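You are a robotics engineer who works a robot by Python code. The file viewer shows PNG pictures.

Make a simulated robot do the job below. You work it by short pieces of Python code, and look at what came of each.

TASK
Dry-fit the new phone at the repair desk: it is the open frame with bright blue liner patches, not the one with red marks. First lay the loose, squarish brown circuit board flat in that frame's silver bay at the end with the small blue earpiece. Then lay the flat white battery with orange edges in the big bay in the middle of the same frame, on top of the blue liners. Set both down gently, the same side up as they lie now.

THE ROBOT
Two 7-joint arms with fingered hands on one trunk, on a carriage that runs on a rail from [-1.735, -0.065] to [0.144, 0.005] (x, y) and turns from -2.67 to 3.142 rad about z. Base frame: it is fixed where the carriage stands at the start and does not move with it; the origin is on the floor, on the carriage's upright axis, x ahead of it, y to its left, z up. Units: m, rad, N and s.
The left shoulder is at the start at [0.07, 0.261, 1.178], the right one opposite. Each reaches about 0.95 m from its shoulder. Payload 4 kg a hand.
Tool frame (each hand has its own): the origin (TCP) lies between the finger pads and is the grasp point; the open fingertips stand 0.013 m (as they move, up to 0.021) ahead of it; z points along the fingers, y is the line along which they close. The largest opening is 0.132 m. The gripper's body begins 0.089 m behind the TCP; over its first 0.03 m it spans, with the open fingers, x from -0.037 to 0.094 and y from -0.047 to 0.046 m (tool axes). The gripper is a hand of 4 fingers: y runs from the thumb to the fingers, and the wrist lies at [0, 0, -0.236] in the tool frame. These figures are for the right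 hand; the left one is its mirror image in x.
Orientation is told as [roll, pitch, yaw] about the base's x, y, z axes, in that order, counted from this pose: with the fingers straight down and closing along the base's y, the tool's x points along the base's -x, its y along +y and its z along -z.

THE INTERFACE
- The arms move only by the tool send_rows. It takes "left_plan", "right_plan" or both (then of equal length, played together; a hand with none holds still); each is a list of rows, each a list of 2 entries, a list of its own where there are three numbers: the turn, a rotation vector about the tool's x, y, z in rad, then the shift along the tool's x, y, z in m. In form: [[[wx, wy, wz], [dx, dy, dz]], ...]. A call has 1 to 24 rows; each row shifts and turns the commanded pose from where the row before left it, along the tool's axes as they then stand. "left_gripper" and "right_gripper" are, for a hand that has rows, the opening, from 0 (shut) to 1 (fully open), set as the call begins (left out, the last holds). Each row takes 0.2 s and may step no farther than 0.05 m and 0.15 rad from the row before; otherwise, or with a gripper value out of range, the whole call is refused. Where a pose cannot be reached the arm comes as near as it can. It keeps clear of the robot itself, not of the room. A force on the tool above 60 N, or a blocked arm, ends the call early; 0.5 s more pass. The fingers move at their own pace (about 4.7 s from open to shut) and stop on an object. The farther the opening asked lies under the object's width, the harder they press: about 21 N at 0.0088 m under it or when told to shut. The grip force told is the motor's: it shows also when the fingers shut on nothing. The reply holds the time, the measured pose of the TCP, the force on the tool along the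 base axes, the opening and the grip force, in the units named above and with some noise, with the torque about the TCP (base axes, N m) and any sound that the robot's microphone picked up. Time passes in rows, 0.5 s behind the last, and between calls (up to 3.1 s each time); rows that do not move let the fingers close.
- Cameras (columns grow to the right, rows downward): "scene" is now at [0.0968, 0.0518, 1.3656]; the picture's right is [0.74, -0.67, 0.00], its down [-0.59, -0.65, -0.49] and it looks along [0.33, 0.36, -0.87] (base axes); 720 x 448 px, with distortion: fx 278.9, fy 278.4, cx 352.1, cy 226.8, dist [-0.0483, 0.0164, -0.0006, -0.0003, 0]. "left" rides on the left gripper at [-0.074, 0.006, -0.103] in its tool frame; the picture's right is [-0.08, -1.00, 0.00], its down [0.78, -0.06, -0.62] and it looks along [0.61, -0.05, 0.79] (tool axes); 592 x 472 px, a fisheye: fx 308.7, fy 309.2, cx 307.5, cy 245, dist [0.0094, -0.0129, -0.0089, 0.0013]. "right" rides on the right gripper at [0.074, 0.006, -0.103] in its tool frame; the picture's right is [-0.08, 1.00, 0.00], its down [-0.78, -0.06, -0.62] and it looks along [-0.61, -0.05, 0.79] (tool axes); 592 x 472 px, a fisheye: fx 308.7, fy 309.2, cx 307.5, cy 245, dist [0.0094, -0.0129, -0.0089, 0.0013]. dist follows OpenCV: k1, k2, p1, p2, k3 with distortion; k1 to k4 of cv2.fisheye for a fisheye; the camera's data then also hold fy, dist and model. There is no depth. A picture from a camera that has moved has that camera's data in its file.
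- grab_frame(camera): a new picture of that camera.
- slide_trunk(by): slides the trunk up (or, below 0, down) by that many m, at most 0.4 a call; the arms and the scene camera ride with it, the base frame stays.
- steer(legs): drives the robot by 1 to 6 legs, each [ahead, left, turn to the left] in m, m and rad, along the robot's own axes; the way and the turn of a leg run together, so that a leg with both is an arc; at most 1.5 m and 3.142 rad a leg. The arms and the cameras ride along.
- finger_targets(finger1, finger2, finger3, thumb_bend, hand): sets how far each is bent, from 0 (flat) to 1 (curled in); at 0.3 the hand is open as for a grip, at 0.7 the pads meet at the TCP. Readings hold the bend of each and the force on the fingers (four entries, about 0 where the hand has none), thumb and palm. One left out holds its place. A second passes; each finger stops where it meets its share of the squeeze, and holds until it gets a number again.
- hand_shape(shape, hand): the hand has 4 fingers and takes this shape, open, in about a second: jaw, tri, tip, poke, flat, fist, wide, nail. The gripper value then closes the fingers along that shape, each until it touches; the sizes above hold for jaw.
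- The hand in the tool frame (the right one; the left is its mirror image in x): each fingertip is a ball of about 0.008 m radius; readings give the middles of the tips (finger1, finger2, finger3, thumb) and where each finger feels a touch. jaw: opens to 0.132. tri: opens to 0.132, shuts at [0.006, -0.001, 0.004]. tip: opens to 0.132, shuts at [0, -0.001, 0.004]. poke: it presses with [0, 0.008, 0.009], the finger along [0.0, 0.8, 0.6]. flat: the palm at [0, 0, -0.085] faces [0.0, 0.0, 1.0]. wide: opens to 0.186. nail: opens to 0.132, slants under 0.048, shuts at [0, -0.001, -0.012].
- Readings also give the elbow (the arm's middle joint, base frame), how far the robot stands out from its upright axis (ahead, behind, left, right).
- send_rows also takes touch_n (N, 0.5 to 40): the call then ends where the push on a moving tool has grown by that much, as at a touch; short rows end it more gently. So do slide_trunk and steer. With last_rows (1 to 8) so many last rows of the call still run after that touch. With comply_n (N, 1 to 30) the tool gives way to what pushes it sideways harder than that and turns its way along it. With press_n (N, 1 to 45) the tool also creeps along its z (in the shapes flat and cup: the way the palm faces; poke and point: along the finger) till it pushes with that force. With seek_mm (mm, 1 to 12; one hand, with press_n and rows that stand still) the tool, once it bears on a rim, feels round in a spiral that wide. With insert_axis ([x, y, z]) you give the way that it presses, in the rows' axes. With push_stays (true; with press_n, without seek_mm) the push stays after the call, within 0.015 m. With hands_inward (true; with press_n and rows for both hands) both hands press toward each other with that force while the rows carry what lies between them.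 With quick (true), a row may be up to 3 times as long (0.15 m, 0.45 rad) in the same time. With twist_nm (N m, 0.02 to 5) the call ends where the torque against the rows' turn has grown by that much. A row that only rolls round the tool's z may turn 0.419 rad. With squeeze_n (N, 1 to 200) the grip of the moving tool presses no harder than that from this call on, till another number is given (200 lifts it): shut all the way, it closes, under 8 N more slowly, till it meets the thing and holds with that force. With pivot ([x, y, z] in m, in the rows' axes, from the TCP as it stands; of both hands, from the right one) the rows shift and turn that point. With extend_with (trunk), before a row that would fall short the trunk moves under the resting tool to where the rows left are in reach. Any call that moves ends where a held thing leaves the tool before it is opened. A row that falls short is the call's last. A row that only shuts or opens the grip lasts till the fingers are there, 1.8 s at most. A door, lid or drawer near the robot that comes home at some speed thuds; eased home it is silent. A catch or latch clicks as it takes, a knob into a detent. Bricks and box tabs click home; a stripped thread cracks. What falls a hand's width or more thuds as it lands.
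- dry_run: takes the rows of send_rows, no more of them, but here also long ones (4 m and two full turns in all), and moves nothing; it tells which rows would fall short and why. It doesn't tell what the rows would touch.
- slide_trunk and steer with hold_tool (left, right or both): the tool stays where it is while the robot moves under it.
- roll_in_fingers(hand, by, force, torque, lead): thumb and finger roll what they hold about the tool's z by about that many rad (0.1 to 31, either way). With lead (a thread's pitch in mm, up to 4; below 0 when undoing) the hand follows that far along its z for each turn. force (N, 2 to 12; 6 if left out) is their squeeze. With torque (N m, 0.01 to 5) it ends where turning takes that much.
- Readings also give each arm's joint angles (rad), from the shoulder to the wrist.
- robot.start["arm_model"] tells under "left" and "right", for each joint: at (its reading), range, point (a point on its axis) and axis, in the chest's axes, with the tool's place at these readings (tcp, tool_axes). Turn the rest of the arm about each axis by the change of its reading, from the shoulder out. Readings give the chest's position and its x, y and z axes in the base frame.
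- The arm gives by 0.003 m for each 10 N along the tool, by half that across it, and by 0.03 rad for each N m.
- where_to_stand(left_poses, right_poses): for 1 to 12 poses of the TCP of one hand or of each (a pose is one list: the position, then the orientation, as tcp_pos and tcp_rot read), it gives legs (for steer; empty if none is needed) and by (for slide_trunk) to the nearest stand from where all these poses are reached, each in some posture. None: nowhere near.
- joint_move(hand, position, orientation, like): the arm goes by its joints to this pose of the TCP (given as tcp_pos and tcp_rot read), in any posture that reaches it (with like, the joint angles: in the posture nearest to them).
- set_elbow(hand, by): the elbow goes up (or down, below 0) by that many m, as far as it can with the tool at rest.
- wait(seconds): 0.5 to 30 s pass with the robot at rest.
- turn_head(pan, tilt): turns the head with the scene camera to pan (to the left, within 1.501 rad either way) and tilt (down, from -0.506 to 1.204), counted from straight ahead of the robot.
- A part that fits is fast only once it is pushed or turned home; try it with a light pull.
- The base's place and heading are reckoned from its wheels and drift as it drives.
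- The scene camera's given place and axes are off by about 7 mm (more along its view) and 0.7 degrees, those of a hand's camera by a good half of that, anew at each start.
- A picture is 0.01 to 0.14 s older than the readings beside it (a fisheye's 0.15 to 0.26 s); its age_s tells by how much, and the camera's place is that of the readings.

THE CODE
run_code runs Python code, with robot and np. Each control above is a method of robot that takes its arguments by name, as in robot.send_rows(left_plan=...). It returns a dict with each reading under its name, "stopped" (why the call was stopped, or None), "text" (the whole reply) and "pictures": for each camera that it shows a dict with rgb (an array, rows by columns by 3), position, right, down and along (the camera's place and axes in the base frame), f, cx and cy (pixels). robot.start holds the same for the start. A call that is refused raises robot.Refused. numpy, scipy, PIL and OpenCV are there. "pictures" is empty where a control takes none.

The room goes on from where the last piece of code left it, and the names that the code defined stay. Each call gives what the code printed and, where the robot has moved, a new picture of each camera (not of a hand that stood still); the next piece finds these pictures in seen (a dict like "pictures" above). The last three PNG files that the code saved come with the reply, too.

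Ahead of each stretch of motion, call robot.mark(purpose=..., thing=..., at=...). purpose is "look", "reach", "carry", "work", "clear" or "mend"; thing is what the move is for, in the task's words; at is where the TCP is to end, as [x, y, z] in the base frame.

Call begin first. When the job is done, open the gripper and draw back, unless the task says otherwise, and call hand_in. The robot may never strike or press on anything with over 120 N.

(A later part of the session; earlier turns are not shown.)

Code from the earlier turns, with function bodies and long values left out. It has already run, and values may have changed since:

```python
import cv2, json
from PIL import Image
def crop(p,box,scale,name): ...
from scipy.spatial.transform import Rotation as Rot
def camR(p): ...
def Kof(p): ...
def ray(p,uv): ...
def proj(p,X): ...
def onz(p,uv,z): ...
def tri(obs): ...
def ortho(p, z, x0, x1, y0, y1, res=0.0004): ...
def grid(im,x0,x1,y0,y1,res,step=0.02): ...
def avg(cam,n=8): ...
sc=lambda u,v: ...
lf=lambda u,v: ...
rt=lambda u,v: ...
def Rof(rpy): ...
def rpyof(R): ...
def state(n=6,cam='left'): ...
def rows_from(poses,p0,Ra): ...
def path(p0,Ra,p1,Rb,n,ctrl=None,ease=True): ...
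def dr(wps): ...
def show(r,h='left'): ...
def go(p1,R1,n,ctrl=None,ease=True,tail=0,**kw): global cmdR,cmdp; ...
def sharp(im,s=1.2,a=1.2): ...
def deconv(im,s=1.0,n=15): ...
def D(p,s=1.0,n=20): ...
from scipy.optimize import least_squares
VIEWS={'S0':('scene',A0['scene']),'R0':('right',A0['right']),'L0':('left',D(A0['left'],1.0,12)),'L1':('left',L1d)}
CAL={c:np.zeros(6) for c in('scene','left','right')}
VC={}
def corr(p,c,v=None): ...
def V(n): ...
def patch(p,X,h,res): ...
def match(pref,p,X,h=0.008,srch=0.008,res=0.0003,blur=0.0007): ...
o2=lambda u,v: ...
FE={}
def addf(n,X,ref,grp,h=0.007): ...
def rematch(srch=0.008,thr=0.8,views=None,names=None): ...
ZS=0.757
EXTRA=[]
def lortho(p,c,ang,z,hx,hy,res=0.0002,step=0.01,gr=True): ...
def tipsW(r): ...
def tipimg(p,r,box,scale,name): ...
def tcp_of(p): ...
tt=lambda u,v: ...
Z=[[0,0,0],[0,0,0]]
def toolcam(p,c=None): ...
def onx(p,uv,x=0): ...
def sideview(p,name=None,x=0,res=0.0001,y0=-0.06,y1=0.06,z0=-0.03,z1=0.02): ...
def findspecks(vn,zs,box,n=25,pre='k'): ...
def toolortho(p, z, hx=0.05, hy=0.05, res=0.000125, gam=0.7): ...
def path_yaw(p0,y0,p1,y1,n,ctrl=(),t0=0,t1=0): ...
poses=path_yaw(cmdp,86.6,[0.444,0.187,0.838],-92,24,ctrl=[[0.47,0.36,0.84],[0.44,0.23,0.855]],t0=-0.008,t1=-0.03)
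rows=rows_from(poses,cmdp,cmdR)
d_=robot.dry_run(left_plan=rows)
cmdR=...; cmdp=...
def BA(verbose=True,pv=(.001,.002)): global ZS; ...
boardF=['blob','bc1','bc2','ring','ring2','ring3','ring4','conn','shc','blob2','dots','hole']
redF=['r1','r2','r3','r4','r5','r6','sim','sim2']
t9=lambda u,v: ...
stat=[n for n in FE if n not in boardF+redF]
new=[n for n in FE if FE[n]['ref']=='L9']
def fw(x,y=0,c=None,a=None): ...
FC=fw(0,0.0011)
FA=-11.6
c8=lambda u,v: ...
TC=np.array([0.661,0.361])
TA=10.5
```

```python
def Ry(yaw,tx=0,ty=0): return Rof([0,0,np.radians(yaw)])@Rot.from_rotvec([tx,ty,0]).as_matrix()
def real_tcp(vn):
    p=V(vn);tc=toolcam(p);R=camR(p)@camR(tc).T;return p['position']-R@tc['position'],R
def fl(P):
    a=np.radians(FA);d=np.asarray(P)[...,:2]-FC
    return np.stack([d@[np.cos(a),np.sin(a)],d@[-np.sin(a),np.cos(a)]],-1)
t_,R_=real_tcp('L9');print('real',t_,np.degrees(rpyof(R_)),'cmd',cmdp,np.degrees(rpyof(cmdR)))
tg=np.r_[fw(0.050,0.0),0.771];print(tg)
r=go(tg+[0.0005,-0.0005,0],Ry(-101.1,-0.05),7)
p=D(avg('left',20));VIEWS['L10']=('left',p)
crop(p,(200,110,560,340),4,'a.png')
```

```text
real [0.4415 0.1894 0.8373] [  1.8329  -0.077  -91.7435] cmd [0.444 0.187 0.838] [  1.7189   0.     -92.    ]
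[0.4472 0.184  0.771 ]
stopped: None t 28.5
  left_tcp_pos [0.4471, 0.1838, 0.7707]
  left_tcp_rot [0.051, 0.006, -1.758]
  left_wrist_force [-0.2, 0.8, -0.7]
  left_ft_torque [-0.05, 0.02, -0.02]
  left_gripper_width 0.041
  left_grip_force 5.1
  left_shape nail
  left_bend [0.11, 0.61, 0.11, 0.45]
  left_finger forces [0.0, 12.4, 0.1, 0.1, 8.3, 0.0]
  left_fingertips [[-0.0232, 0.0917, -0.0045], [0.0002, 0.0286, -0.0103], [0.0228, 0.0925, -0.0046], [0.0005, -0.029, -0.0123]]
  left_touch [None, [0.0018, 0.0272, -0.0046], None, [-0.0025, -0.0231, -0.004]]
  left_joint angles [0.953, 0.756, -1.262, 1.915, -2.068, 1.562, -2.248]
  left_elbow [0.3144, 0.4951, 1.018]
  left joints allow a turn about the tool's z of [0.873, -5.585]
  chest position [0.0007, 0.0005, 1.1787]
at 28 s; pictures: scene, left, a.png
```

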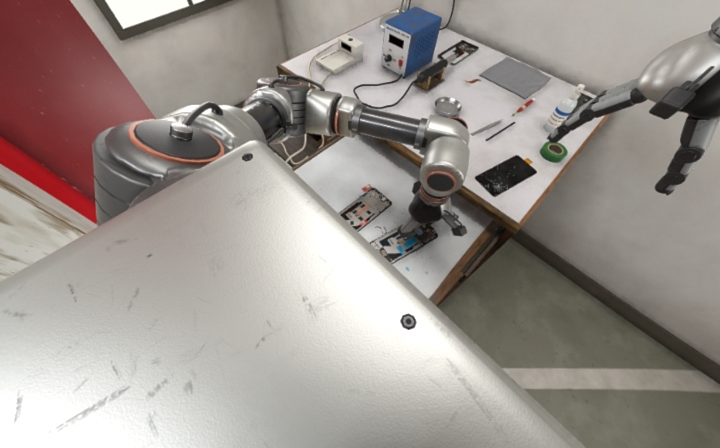

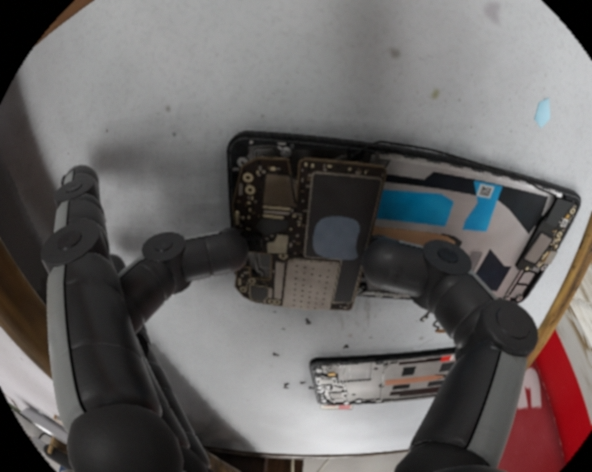

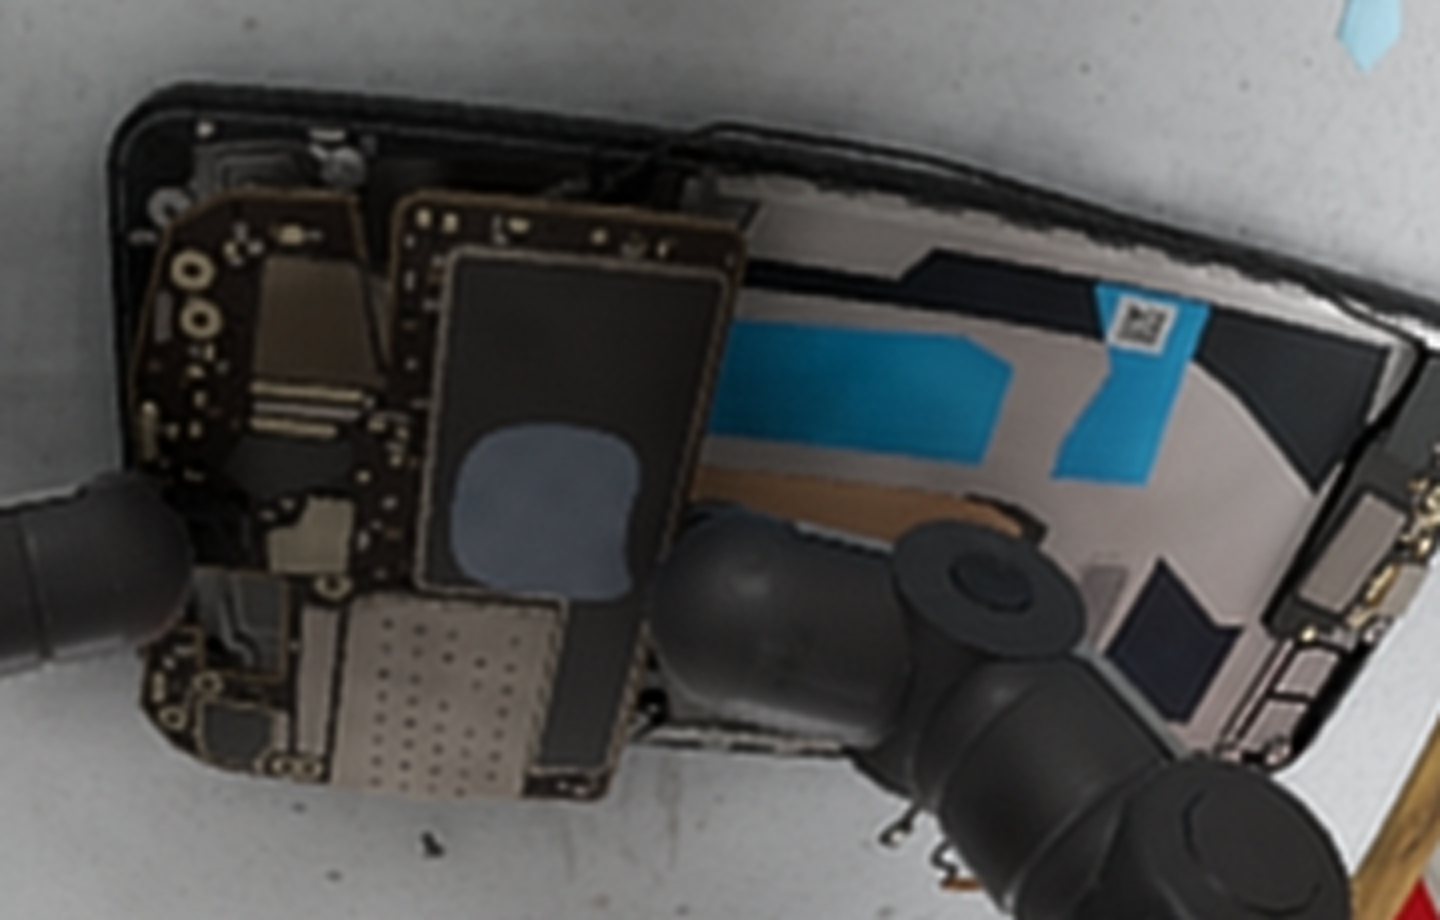

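```python
def pnp(p0,names,refs,srch=0.003,thr=0.85,prior=(.003,.01),it=2,verbose=True):
    p=p0;x=np.zeros(6)
    for k in range(it):
        Xs=[];us=[];ns=[]
        for n in names:
            f=FE[n]
            if len(f['obs'])<2:continue
            rv=[v for v in refs if v in f['obs']]
            if not rv:continue
            uv,q=match(V(rv[0]),p,f['X'],f['h'],srch if k==0 else 0.0015,res=0.0002,blur=0.0005)
            if q>thr and 5<uv[0]<587 and 5<uv[1]<467:Xs.append(f['X']);us.append(uv);ns.append(n)
        Xs=np.array(Xs);us=np.array(us)
        so=least_squares(lambda x:np.r_[((proj(corr(p0,x),Xs)-us)/0.25).ravel(),x/np.r_[[prior[0]]*3,[prior[1]]*3]],x,loss='soft_l1',f_scale=1.5,x_scale=0.001)
        x=so.x;p=corr(p0,x)
    if verbose:print('pnp',x,dict(zip(ns,np.round(np.linalg.norm(proj(p,Xs)-us,axis=1),1).tolist())))
    return p,x
for n,uv in [('sp6',(168,109)),('sp7',(174,133))]:addf(n,onz(V('L10'),uv,ZS)[0],'L10','s',0.003)
stat=[n for n in FE if n not in boardF+redF+['barc','scrw2']]
rematch(0.004,0.8,views=['L10','L9'],names=stat);BA(False)
rematch(0.002,0.85,views=['L10','L9'],names=stat);BA(False)
print([n for n in stat if 'L10' in FE[n]['obs']],VC['L10'])
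t_,R_=real_tcp('L10');print('real',t_,fl(t_),np.degrees(rpyof(R_)),'cmd',cmdp,np.degrees(rpyof(cmdR)))
# board outline as it first lay
OUT=onz(V('L3'),[tt(*u) for u in [(938,122),(808,660),(555,652),(480,645),(415,628),(380,592),(378,432),(381,347),(375,262),(410,112),(465,86),(582,91),(628,90)]],ZS+0.001)
def board_pose(pw,Rg,tg):
    # guess X_now=Rg@X_first+tg
    q=dict(pw);q['position']=Rg.T@(pw['position']-tg);q['right'],q['down'],q['along']=(Rg.T@camR(pw)).T
    q,_=pnp(q,[n for n in boardF if n not in('blob','hole')],['L3','L5','L2'],srch=0.005,thr=0.7,prior=(.01,.05))
    R=camR(pw)@camR(q).T;t=pw['position']-R@q['position'];return R,t
t7,R7=real_tcp('L7');Rg=R_@R7.T
Rb,tb=board_pose(V('L10'),Rg,t_-Rg@(t7+[0.002,0,0]))
W=OUT@Rb.T+tb;print(np.c_[fl(W),W[:,2]-ZS]*1e3);print(np.degrees(Rot.from_matrix(Rb).as_euler('xyz')))
def overlay(pw,z,W,name,c=(0.03,0),hx=0.06,hy=0.045,res=0.0001):
    im=lortho(pw,fw(*c),FA,z,hx,hy,res=res,gr=False);im=(255*(im/255.)**0.6).astype(np.uint8)
    im=grid(im,c[0]-hx,c[0]+hx,c[1]-hy,c[1]+hy,res,0.01)
    if W is not None:
        q=fl(W);pts=np.c_[(c[1]+hy-q[:,1])/res,(c[0]+hx-q[:,0])/res].round().astype(np.int32)
        cv2.polylines(im,[pts],True,(255,0,0),1)
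    Image.fromarray(im).save(name)
overlay(V('L10'),ZS+0.0045,W,'a.png')
```

```text
left [ 0.0007 -0.002   0.0072 -0.0022 -0.0022 -0.0006] [0.0006 0.0006 0.0009 0.0011 0.0019 0.0022]
ZS 0.7599466638888738 0.0006864009232856343 cost 71.79159588580595
left [ 0.0007 -0.002   0.0072 -0.0022 -0.0022 -0.0007] [0.0006 0.0006 0.0009 0.0012 0.0019 0.0022]
ZS 0.7599453177013239 0.0006863544939738348 cost 70.01861128214713
['scr2', 'scr3', 'scr4', 'b4', 'scr5', 'scrw', 'qr', 'sub', 'tri', 'tri2', 'sp4', 'sp5', 'sp6', 'sp7'] [-0.      0.0003  0.0001  0.0019 -0.0023  0.0016]
real [0.4457 0.1858 0.7706] [0.0482 0.0015] [   2.9572    0.1074 -100.8726] cmd [0.4477 0.1835 0.771 ] [   2.8648    0.     -101.1   ]
pnp [0.0001 0.0003 0.0003 0.0068 0.0008 0.0039] {'bc2': 0.2, 'ring4': 0.3, 'conn': 0.3, 'shc': 0.0, 'blob2': 0.1, 'dots': 0.2}
[[ 25.9607 -32.4788  12.5316]
 [ 25.6781  37.5328  13.4128]
 [ 56.6031  38.7537  14.5284]
 [ 65.7298  38.4689  14.8494]
 [ 73.6127  36.3644  15.103 ]
 [ 77.6052  30.728   15.1733]
 [ 76.8064   7.1688  14.845 ]
 [ 76.143   -3.5288  14.6852]
 [ 76.4929 -13.2286  14.5742]
 [ 73.0675 -28.8981  14.2529]
 [ 68.1908 -31.6809  14.044 ]
 [ 57.9077 -31.938   13.6749]
 [ 53.9112 -32.3739  13.5272]]
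[ -0.5817   2.0841 172.4911]
at 28 s; pictures: a.png
```

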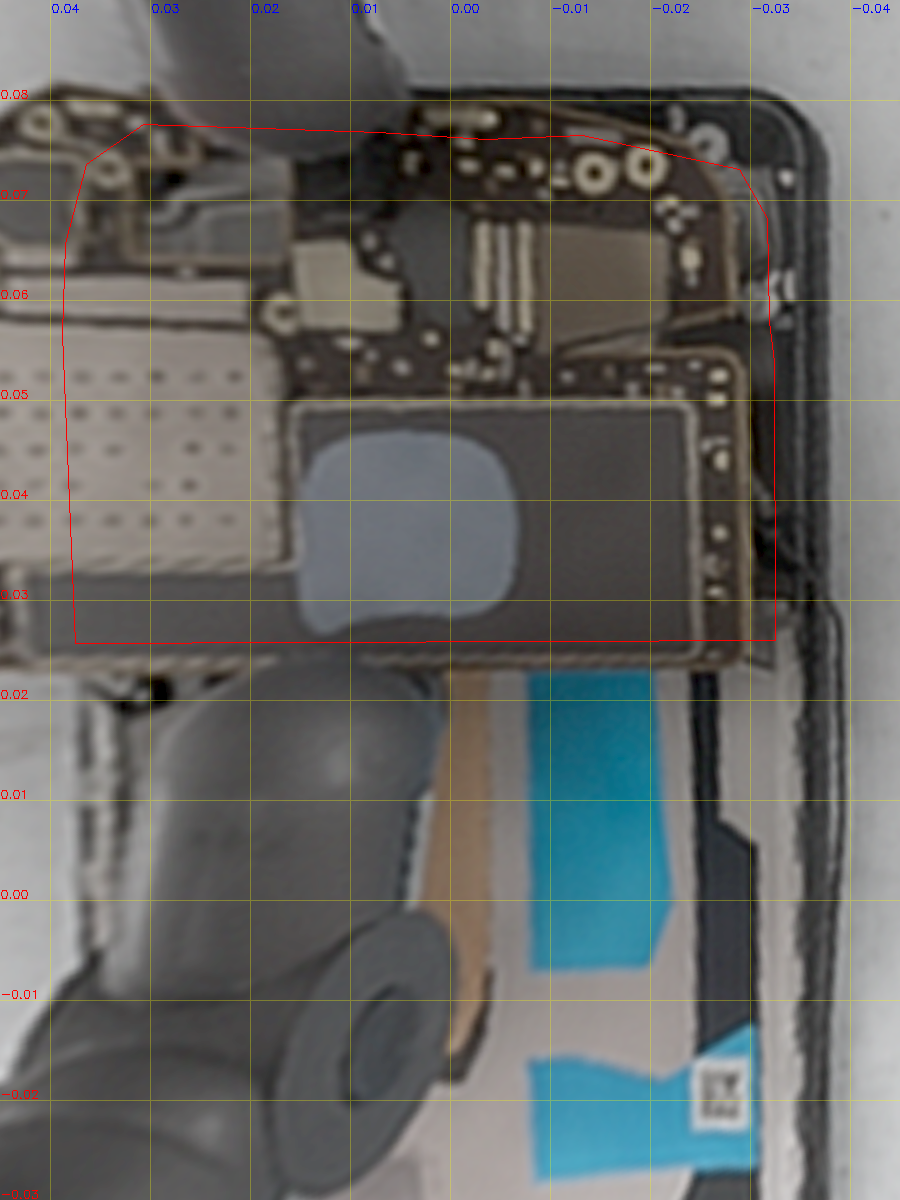

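```python
def fd(dx,dy,dz): return np.r_[fw(dx,dy)-FC,dz]
hand_R=R_.T@Rb;hand_t=R_.T@(tb-t_)
def look(name='a.png',held=True,n=14):
    global Rb,tb,PW
    p=D(avg('left',n));PW,x=pnp(corr(p,CAL['left']),stat,['L10','L9'])
    tc=toolcam(p);R=camR(PW)@camR(tc).T;t=PW['position']-R@tc['position']
    print('real tcp',t,fl(t),np.degrees(rpyof(R)))
    if held:Rb,tb=board_pose(PW,R@hand_R,t+R@hand_t)
    else:Rb,tb=board_pose(PW,Rb,tb)
    W=OUT@Rb.T+tb;print((np.c_[fl(W),W[:,2]-ZS]*1e3)[[0,1,3,5,8,10]].round(1));print(np.degrees(Rot.from_matrix(Rb).as_euler('xyz')))
    overlay(PW,ZS+0.0045,W,name)
r=go(cmdp+fd(0.0015,-0.0026,-0.006),cmdR,3)
look()
```

```text
stopped: None t 29.5
  left_tcp_pos [0.4488, 0.1801, 0.767]
  left_tcp_rot [0.049, 0.004, -1.758]
  left_wrist_force [-0.3, 1.1, -0.4]
  left_ft_torque [0.0, -0.02, -0.02]
  left_gripper_width 0.041
  left_grip_force 5.3
  left_shape nail
  left_bend [0.11, 0.61, 0.11, 0.45]
  left_finger forces [0.0, 12.4, 0.0, 0.0, 8.2, 0.1]
  left_fingertips [[-0.0232, 0.0917, -0.0045], [0.0002, 0.0286, -0.0103], [0.0228, 0.0925, -0.0046], [0.0005, -0.029, -0.0123]]
  left_touch [None, [-0.0019, 0.027, -0.0034], None, [0.0028, -0.0229, -0.0046]]
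  left_joint angles [0.949, 0.744, -1.267, 1.902, -2.077, 1.557, -2.244]
  left_elbow [0.3141, 0.4911, 1.0147]
  left joints allow a turn about the tool's z of [0.873, -5.585]
  chest position [0.0008, 0.0005, 1.1787]
pnp [ 0.0006  0.0005  0.0016  0.0033 -0.0005  0.0008] {'scr1': 0.2, 'scr2': 0.2, 'scr3': 0.1, 'scr4': 0.1, 'sp2': 0.6, 'scr5': 0.3, 'qr': 0.1, 'sub': 0.1, 'tri': 0.1, 'tri2': 0.1, 'sp4': 0.3, 'sp5': 0.3, 'sp6': 0.2}
real tcp [0.4469 0.1817 0.7658] [ 0.0502 -0.0023] [   2.9115    0.0764 -100.819 ]
pnp [-0.0004  0.0005 -0.0004  0.0047  0.0037 -0.0018] {'bc2': 0.2, 'ring4': 0.2, 'conn': 0.3, 'shc': 0.2, 'blob2': 0.2, 'dots': 0.2}
[[ 27.9 -35.9   7.2]
 [ 27.8  34.1   8.3]
 [ 67.9  34.9   9.8]
 [ 79.7  27.2  10.1]
 [ 78.5 -16.8   9.3]
 [ 70.2 -35.2   8.7]]
[ -0.8347   2.134  172.3377]
at 30 s; pictures: scene, left, a.png
```

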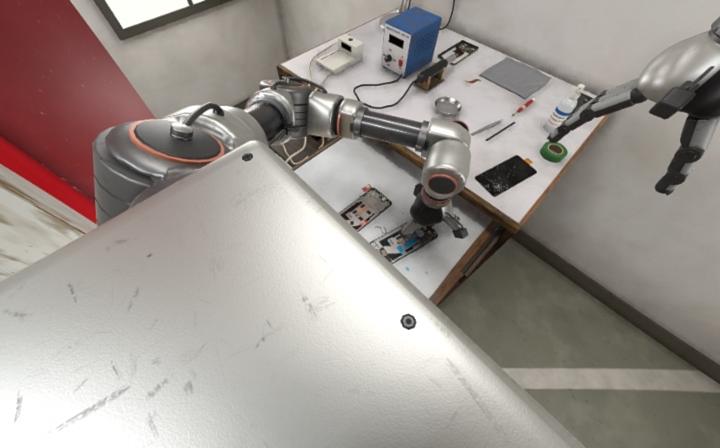

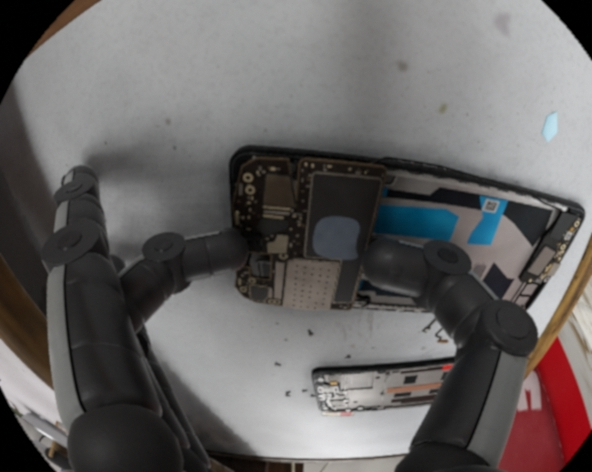

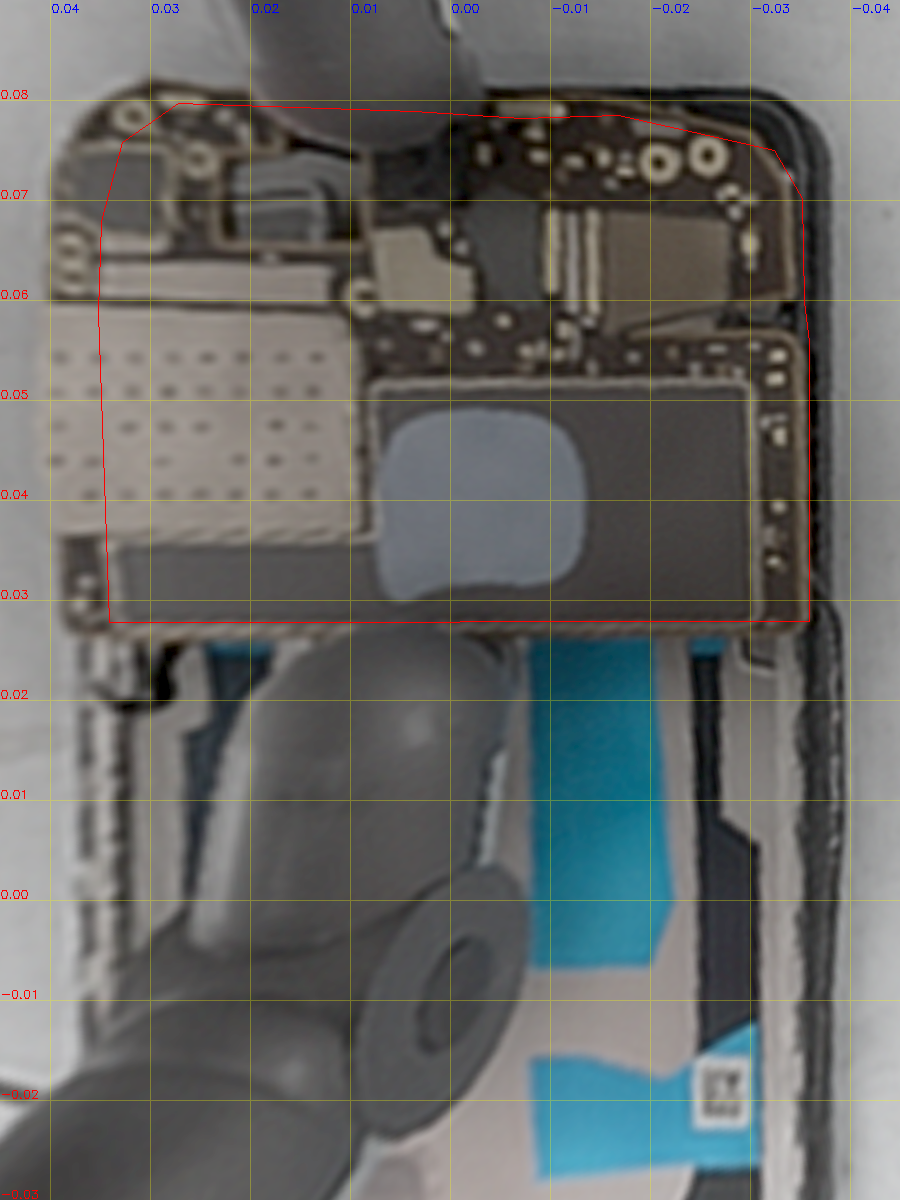

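```python
sh=cmdR.T@fd(-0.0004,0.0006,0)
r=robot.send_rows(left_plan=[[[0,0,0],sh.tolist()]]+[Z]*9,press_n=2);show(r)
look()
```

```text
stopped: None t 31.7
  left_tcp_pos [0.4492, 0.1796, 0.764]
  left_tcp_rot [0.048, 0.001, -1.765]
  left_wrist_force [-0.1, 1.0, 1.7]
  left_mean force [-0.09, 0.06, 1.41]
  left_ft_torque [-0.06, 0.04, -0.01]
  left_gripper_width 0.0416
  left_grip_force 5.1
  left_shape nail
  left_bend [0.11, 0.61, 0.11, 0.45]
  left_finger forces [0.0, 16.4, 0.0, 0.0, 8.3, 0.1]
  left_fingertips [[-0.0232, 0.0917, -0.0045], [0.0002, 0.0286, -0.0103], [0.0228, 0.0925, -0.0046], [0.0005, -0.029, -0.0123]]
  left_touch [None, [0.0019, 0.0269, -0.0028], None, [0.001, -0.0232, -0.0055]]
  left_joint angles [0.948, 0.745, -1.267, 1.899, -2.073, 1.552, -2.255]
  left_elbow [0.3128, 0.4922, 1.0143]
  left joints allow a turn about the tool's z of [0.873, -5.585]
  chest position [0.0007, 0.0005, 1.1787]
  right_mean force [0.01, -0.02, -0.06]
pnp [-0.0001 -0.0005  0.0018  0.0041 -0.0004  0.001 ] {'scr4': 0.1, 'sp2': 1.8, 'qr': 0.1, 'sub': 0.1, 'tri': 0.0, 'tri2': 0.1, 'sp4': 0.4, 'sp5': 0.5, 'sp6': 0.2, 'sp7': 0.1}
real tcp [0.4472 0.1819 0.7644] [ 0.0504 -0.002 ] [   2.7395   -0.1787 -101.1137]
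pnp [ 0.0015  0.0003 -0.0008  0.0032 -0.0115 -0.0111] {'bc2': 0.3, 'ring2': 0.2, 'ring4': 0.5, 'conn': 0.4, 'shc': 0.1, 'blob2': 0.3, 'dots': 0.4}
[[ 28.2 -35.3   6.3]
 [ 28.3  34.7   6.9]
 [ 68.4  35.4   7.6]
 [ 80.2  27.6   7.7]
 [ 78.8 -16.3   7.2]
 [ 70.4 -34.7   6.9]]
[ -0.4835   0.9367 172.1647]
at 32 s; pictures: scene, a.png
```

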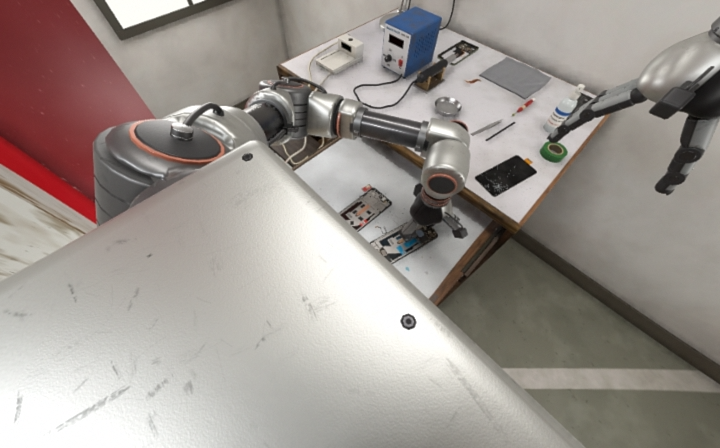

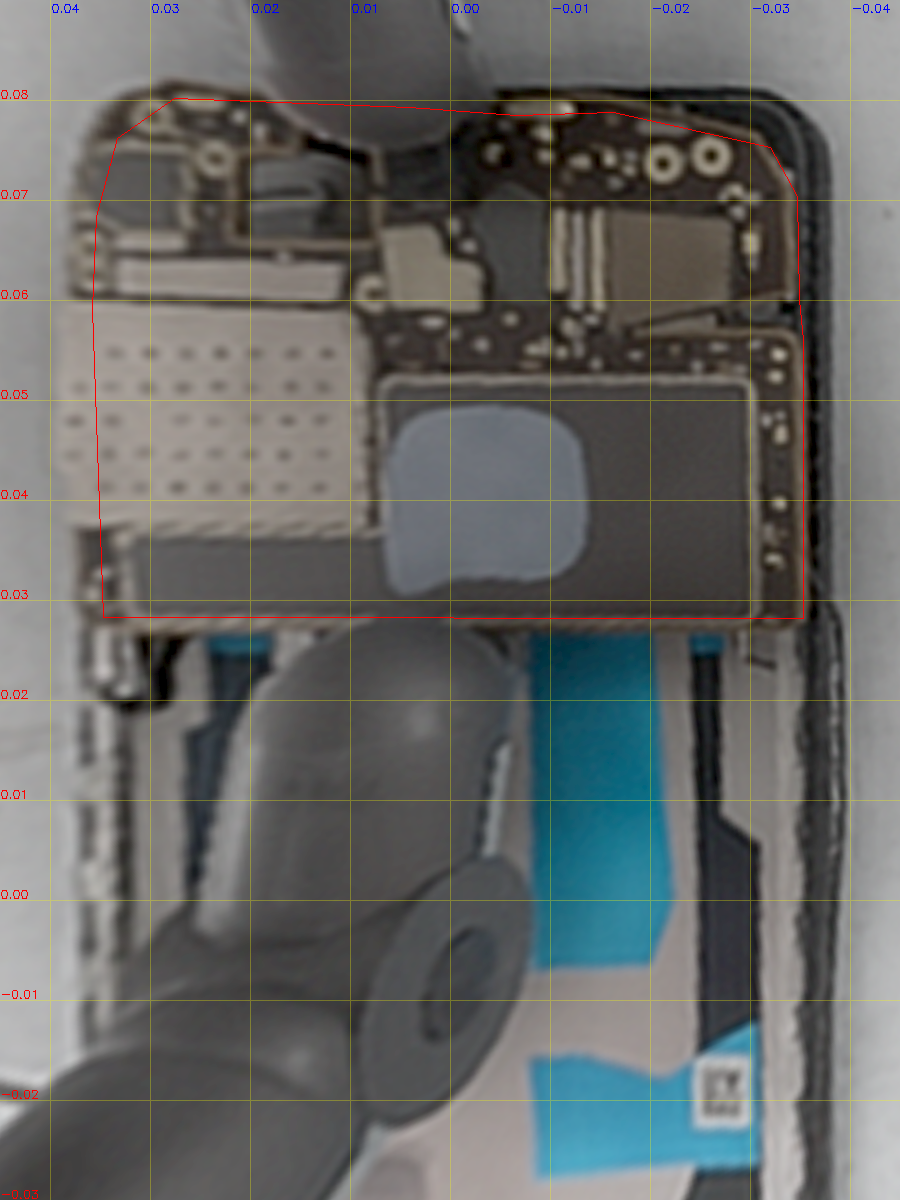

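```python
ims=[]
for v in('L0','L1','L2','L3','L5','L9'):
    im=lortho(V(v),fw(0.05,0),FA,ZS+0.0055,0.04,0.05,res=0.0002,gr=False)
    ims.append(grid((255*(im/255.)**0.7).astype(np.uint8),0.01,0.09,-0.05,0.05,0.0002,0.01))
Image.fromarray(np.vstack([np.hstack(ims[:3]),np.hstack(ims[3:])])).save('a.png')
g_=lambda p:(255*(np.asarray(p['rgb'])/255.)**0.65).astype(np.uint8)
crop(g_(V('L3')),(140,262,310,440),7,'b.png')
crop(g_(PW),(200,130,420,330),6,'c.png')
```

```text
at 32 s; pictures: a.png, b.png, c.png
```

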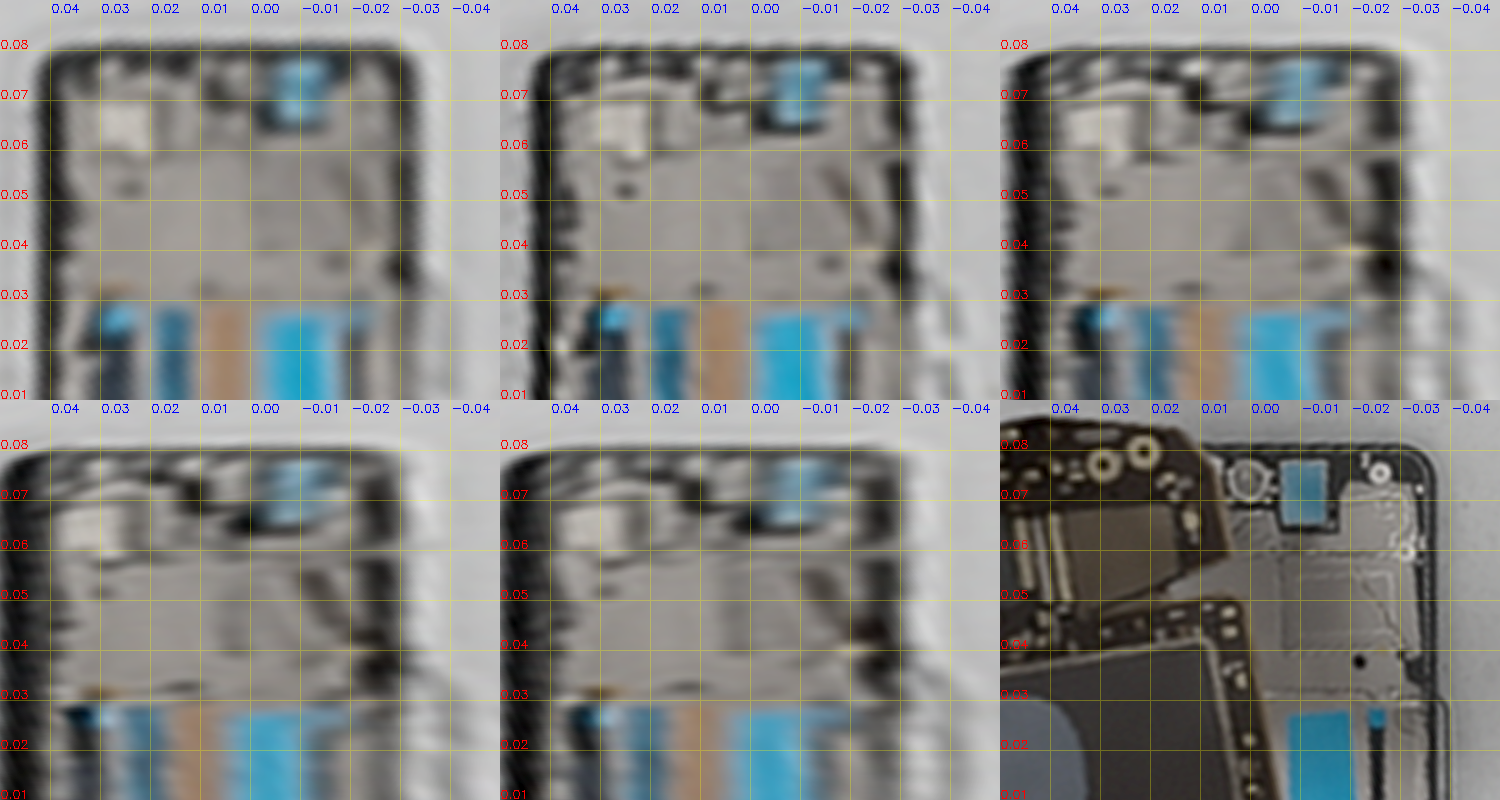

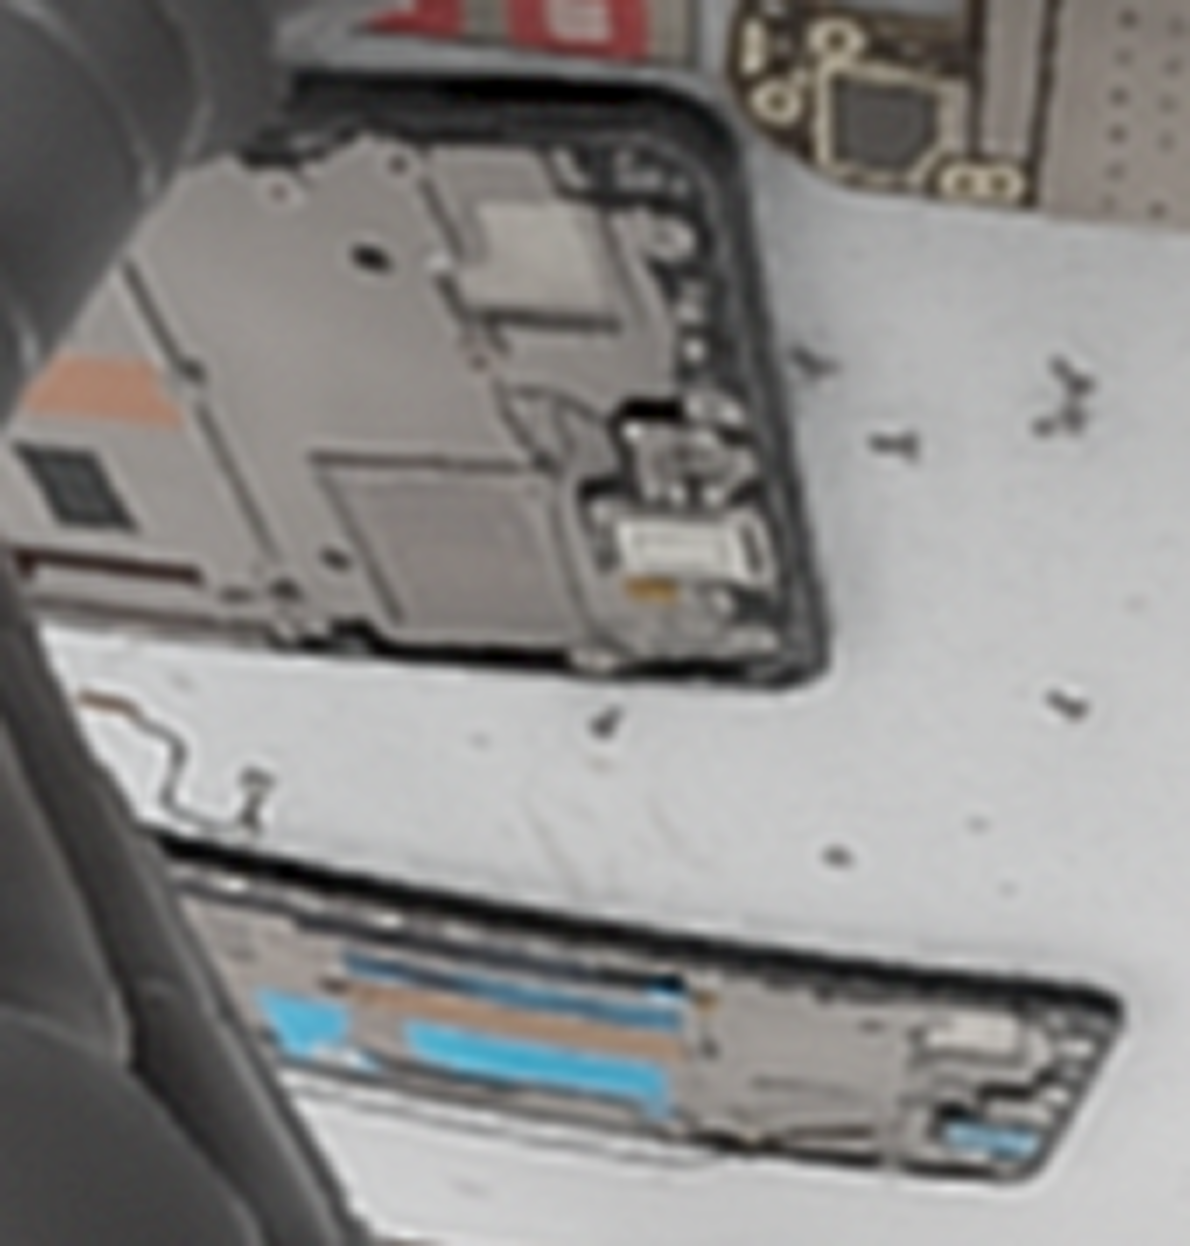

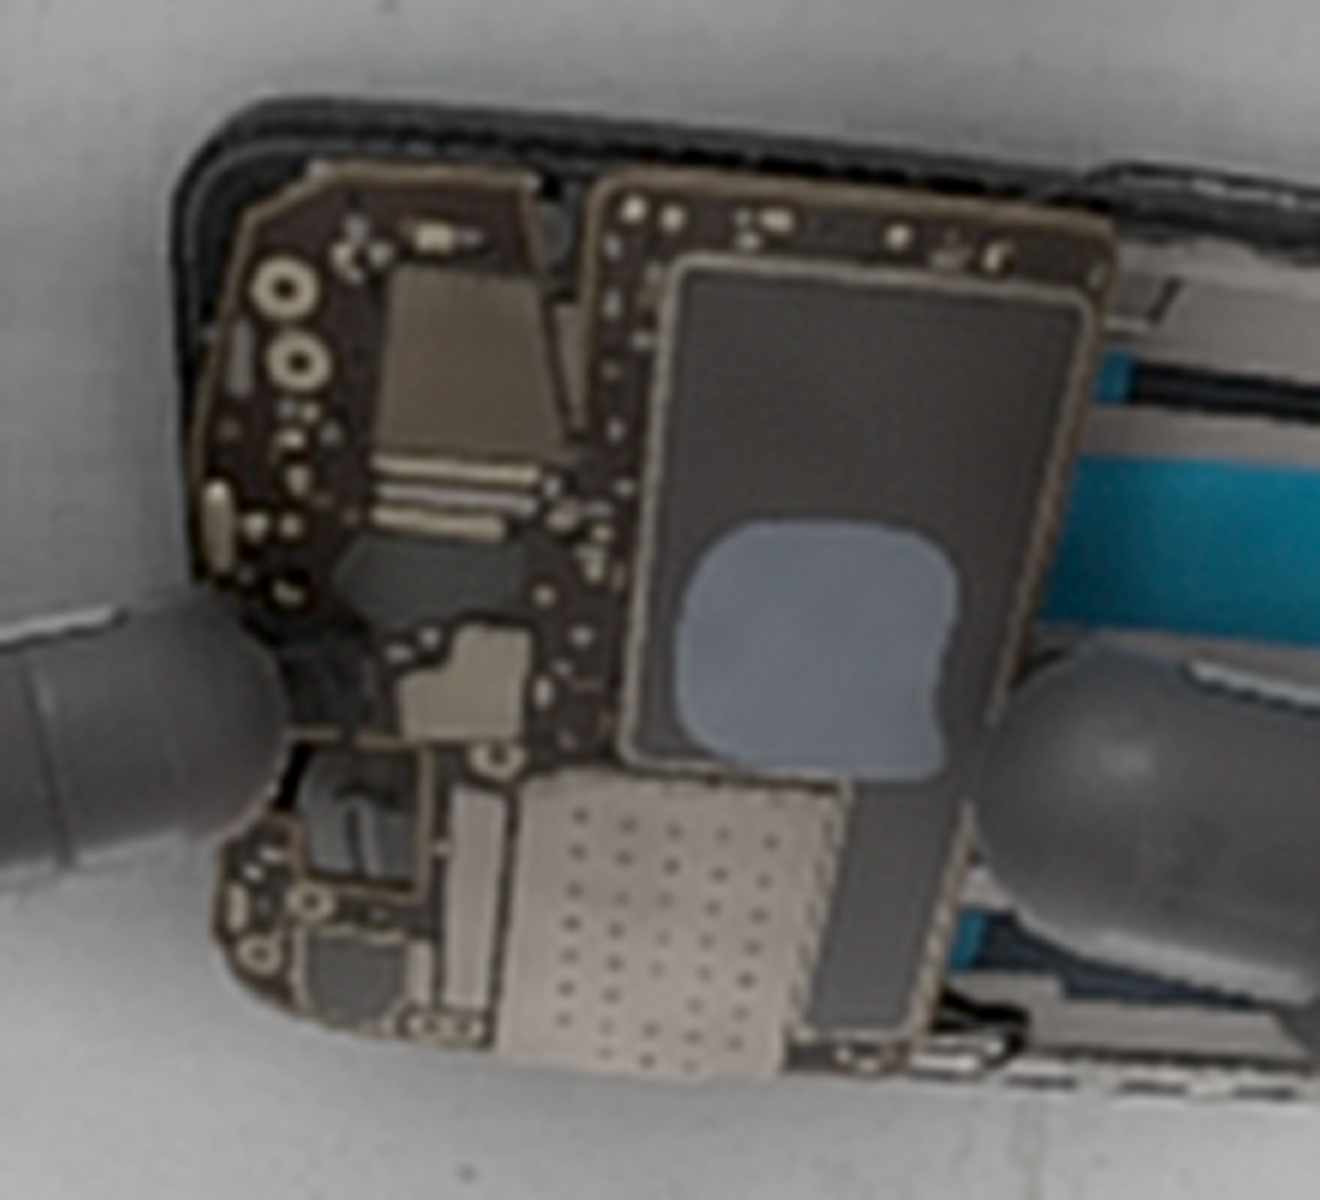

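```python
r=robot.send_rows(left_plan=[[[-0.01,0,0],[0,0,0]]]*4+[Z]*3,pivot=[0,0.027,-0.003],press_n=1.5);show(r)
look()
```

```text
stopped: None t 33.3
  left_tcp_pos [0.4489, 0.1796, 0.7641]
  left_tcp_rot [0.09, -0.005, -1.768]
  left_wrist_force [-0.4, -1.0, 1.6]
  left_mean force [-0.16, 0.28, 1.74]
  left_ft_torque [-0.05, 0.05, 0.0]
  left_gripper_width 0.0416
  left_grip_force 5.1
  left_shape nail
  left_bend [0.11, 0.61, 0.11, 0.45]
  left_finger forces [0.1, 16.8, 0.0, 0.0, 8.4, 0.1]
  left_fingertips [[-0.0232, 0.0917, -0.0045], [-0.0006, 0.0303, -0.0105], [0.0228, 0.0925, -0.0046], [-0.0007, -0.0293, -0.0121]]
  left_touch [None, [0.0013, 0.0278, -0.0031], None, [0.0018, -0.0225, -0.0048]]
  left_joint angles [0.939, 0.763, -1.267, 1.934, -2.107, 1.525, -2.238]
  left_elbow [0.3098, 0.4962, 1.0135]
  left joints allow a turn about the tool's z of [0.873, -5.76]
  chest position [0.0008, 0.0004, 1.1787]
  right_mean force [0.03, 0.33, -0.09]
pnp [ 0.0002 -0.0004  0.0003  0.0039 -0.0002  0.0005] {'scr1': 0.1, 'scr2': 0.2, 'scr3': 0.4, 'scr4': 0.1, 'sp2': 2.3, 'scr5': 0.4, 'qr': 0.1, 'sub': 0.0, 'tri': 0.0, 'tri2': 0.2, 'sp4': 0.3, 'sp5': 0.2, 'sp6': 0.2}
real tcp [0.447  0.1821 0.7641] [ 0.0502 -0.002 ] [   5.1686   -0.4362 -101.1563]
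pnp [ 0.002  -0.0051  0.0012 -0.0418 -0.0151 -0.0156] {'ring4': 0.2, 'conn': 0.4, 'shc': 0.3, 'blob2': 0.3, 'dots': 0.1}
[[ 27.8 -36.1   8.3]
 [ 28.3  33.9   5.5]
 [ 68.3  34.5   7.8]
 [ 80.1  26.6   8.7]
 [ 78.5 -17.3  10.4]
 [ 70.  -35.7  10.7]]
[  2.4891   3.0733 172.0057]
at 33 s; pictures: scene, a.png
```

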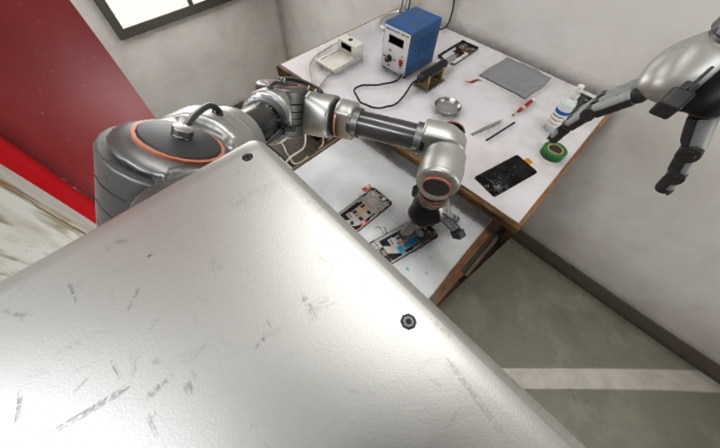

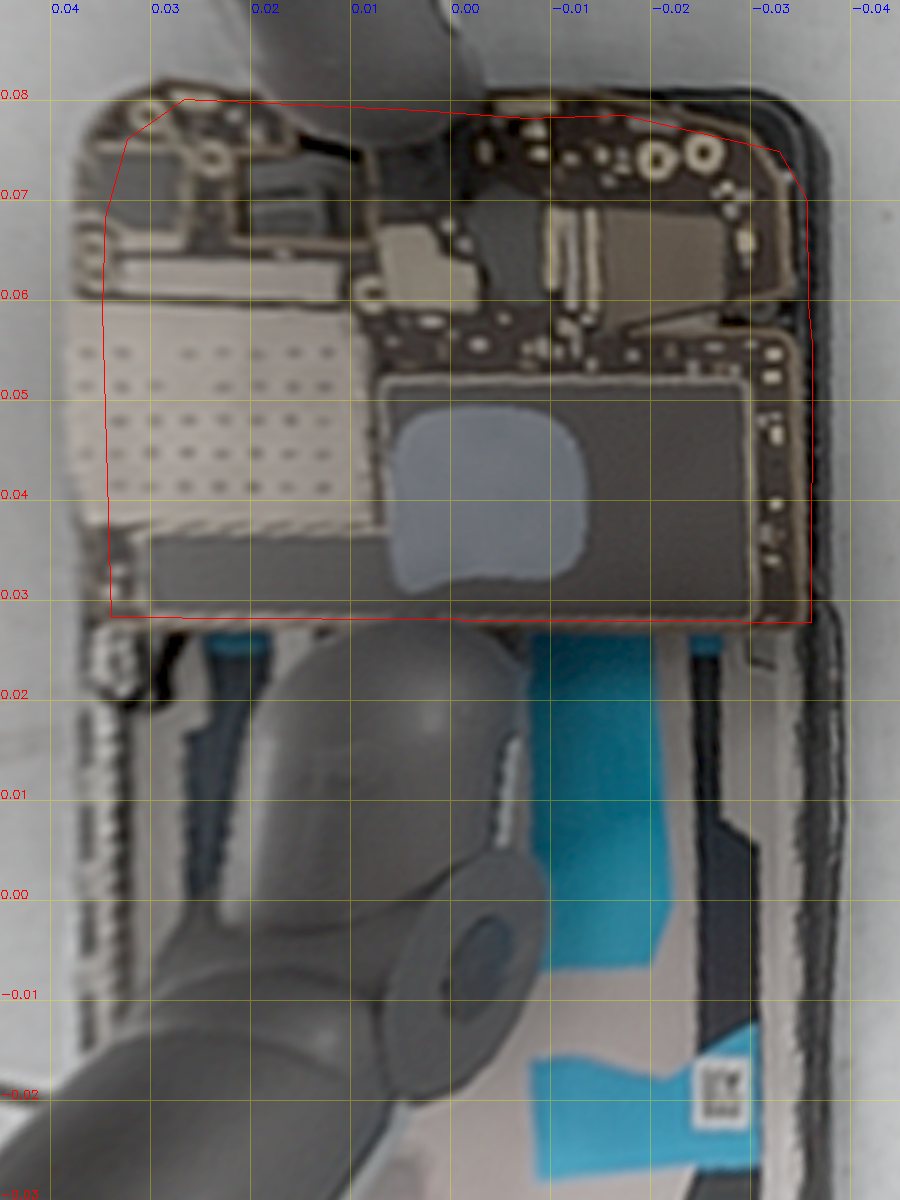

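```python
B3=[((432,158),.001,.003),((439,203),.001,.003),((525,125),.001,.003),((655,110),.001,.003),((728,117),.001,.003),((805,126),.001,.002),((862,137),.001,.002),((430,352),.001,.002),((556,453),.001,.002),((436,551),.001,.002),((403,585),.001,.002),((520,633),.001,.003),((612,376),.001,.002),((622,316),.001,.003),((928,128),.001,.003),((803,650),.001,.003),((581,93),.001,.002),((535,280),.0019,.005),((672,145),.0019,.003),((660,560),.0027,.006),((740,310),.0019,.005),((915,168),.0019,.002)]
BF=[(onz(V('L3'),tt(*u),ZS+h)[0],s_) for u,h,s_ in B3]
def board_pose(pw,Rg,tg,verbose=True):
    q0=dict(pw);q0['position']=Rg.T@(pw['position']-tg);q0['right'],q0['down'],q0['along']=(Rg.T@camR(pw)).T
    q=q0;x=np.zeros(6);ref=V('L3')
    for k,sr in enumerate((0.003,0.001,0.0006)):
        Xs=[];us=[]
        for X,h in BF:
            uv,s_=match(ref,q,X,h+(0.002 if k==0 else 0),sr,res=0.00015,blur=0.0003)
            if s_>0.7:Xs.append(X);us.append(uv)
        Xs=np.array(Xs);us=np.array(us)
        x=least_squares(lambda x:np.r_[((proj(corr(q0,x),Xs)-us)/0.25).ravel(),x/np.r_[[.02]*3,[.15]*3]],x,loss='soft_l1',f_scale=1.5,x_scale=0.001).x;q=corr(q0,x)
    if verbose:print('board',len(Xs),np.linalg.norm(proj(q,Xs)-us,axis=1).round(1))
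    R=camR(pw)@camR(q).T;return R,pw['position']-R@q['position']
look(held=False)
crop(g_(PW),(200,130,420,330),6,'c.png')
```

```text
pnp [ 0.0002 -0.0004  0.0003  0.0039 -0.0002  0.0005] {'scr1': 0.1, 'scr2': 0.2, 'scr3': 0.4, 'scr4': 0.1, 'sp2': 2.3, 'scr5': 0.4, 'qr': 0.1, 'sub': 0.0, 'tri': 0.0, 'tri2': 0.2, 'sp4': 0.3, 'sp5': 0.2, 'sp6': 0.1}
real tcp [0.447  0.1821 0.7641] [ 0.0502 -0.002 ] [   5.1673   -0.4363 -101.1559]
board 17 [0.1 0.  0.3 0.6 0.1 0.3 0.1 0.1 0.  0.1 0.2 0.1 0.  0.2 0.2 0.3 0.1]
[[ 28.  -36.2   8.1]
 [ 28.2  33.8   5.6]
 [ 68.2  34.6   7.9]
 [ 80.   26.8   8.9]
 [ 78.6 -17.1  10.4]
 [ 70.2 -35.5  10.6]]
[  2.3156   3.2338 172.2789]
at 33 s; pictures: a.png, c.png
```

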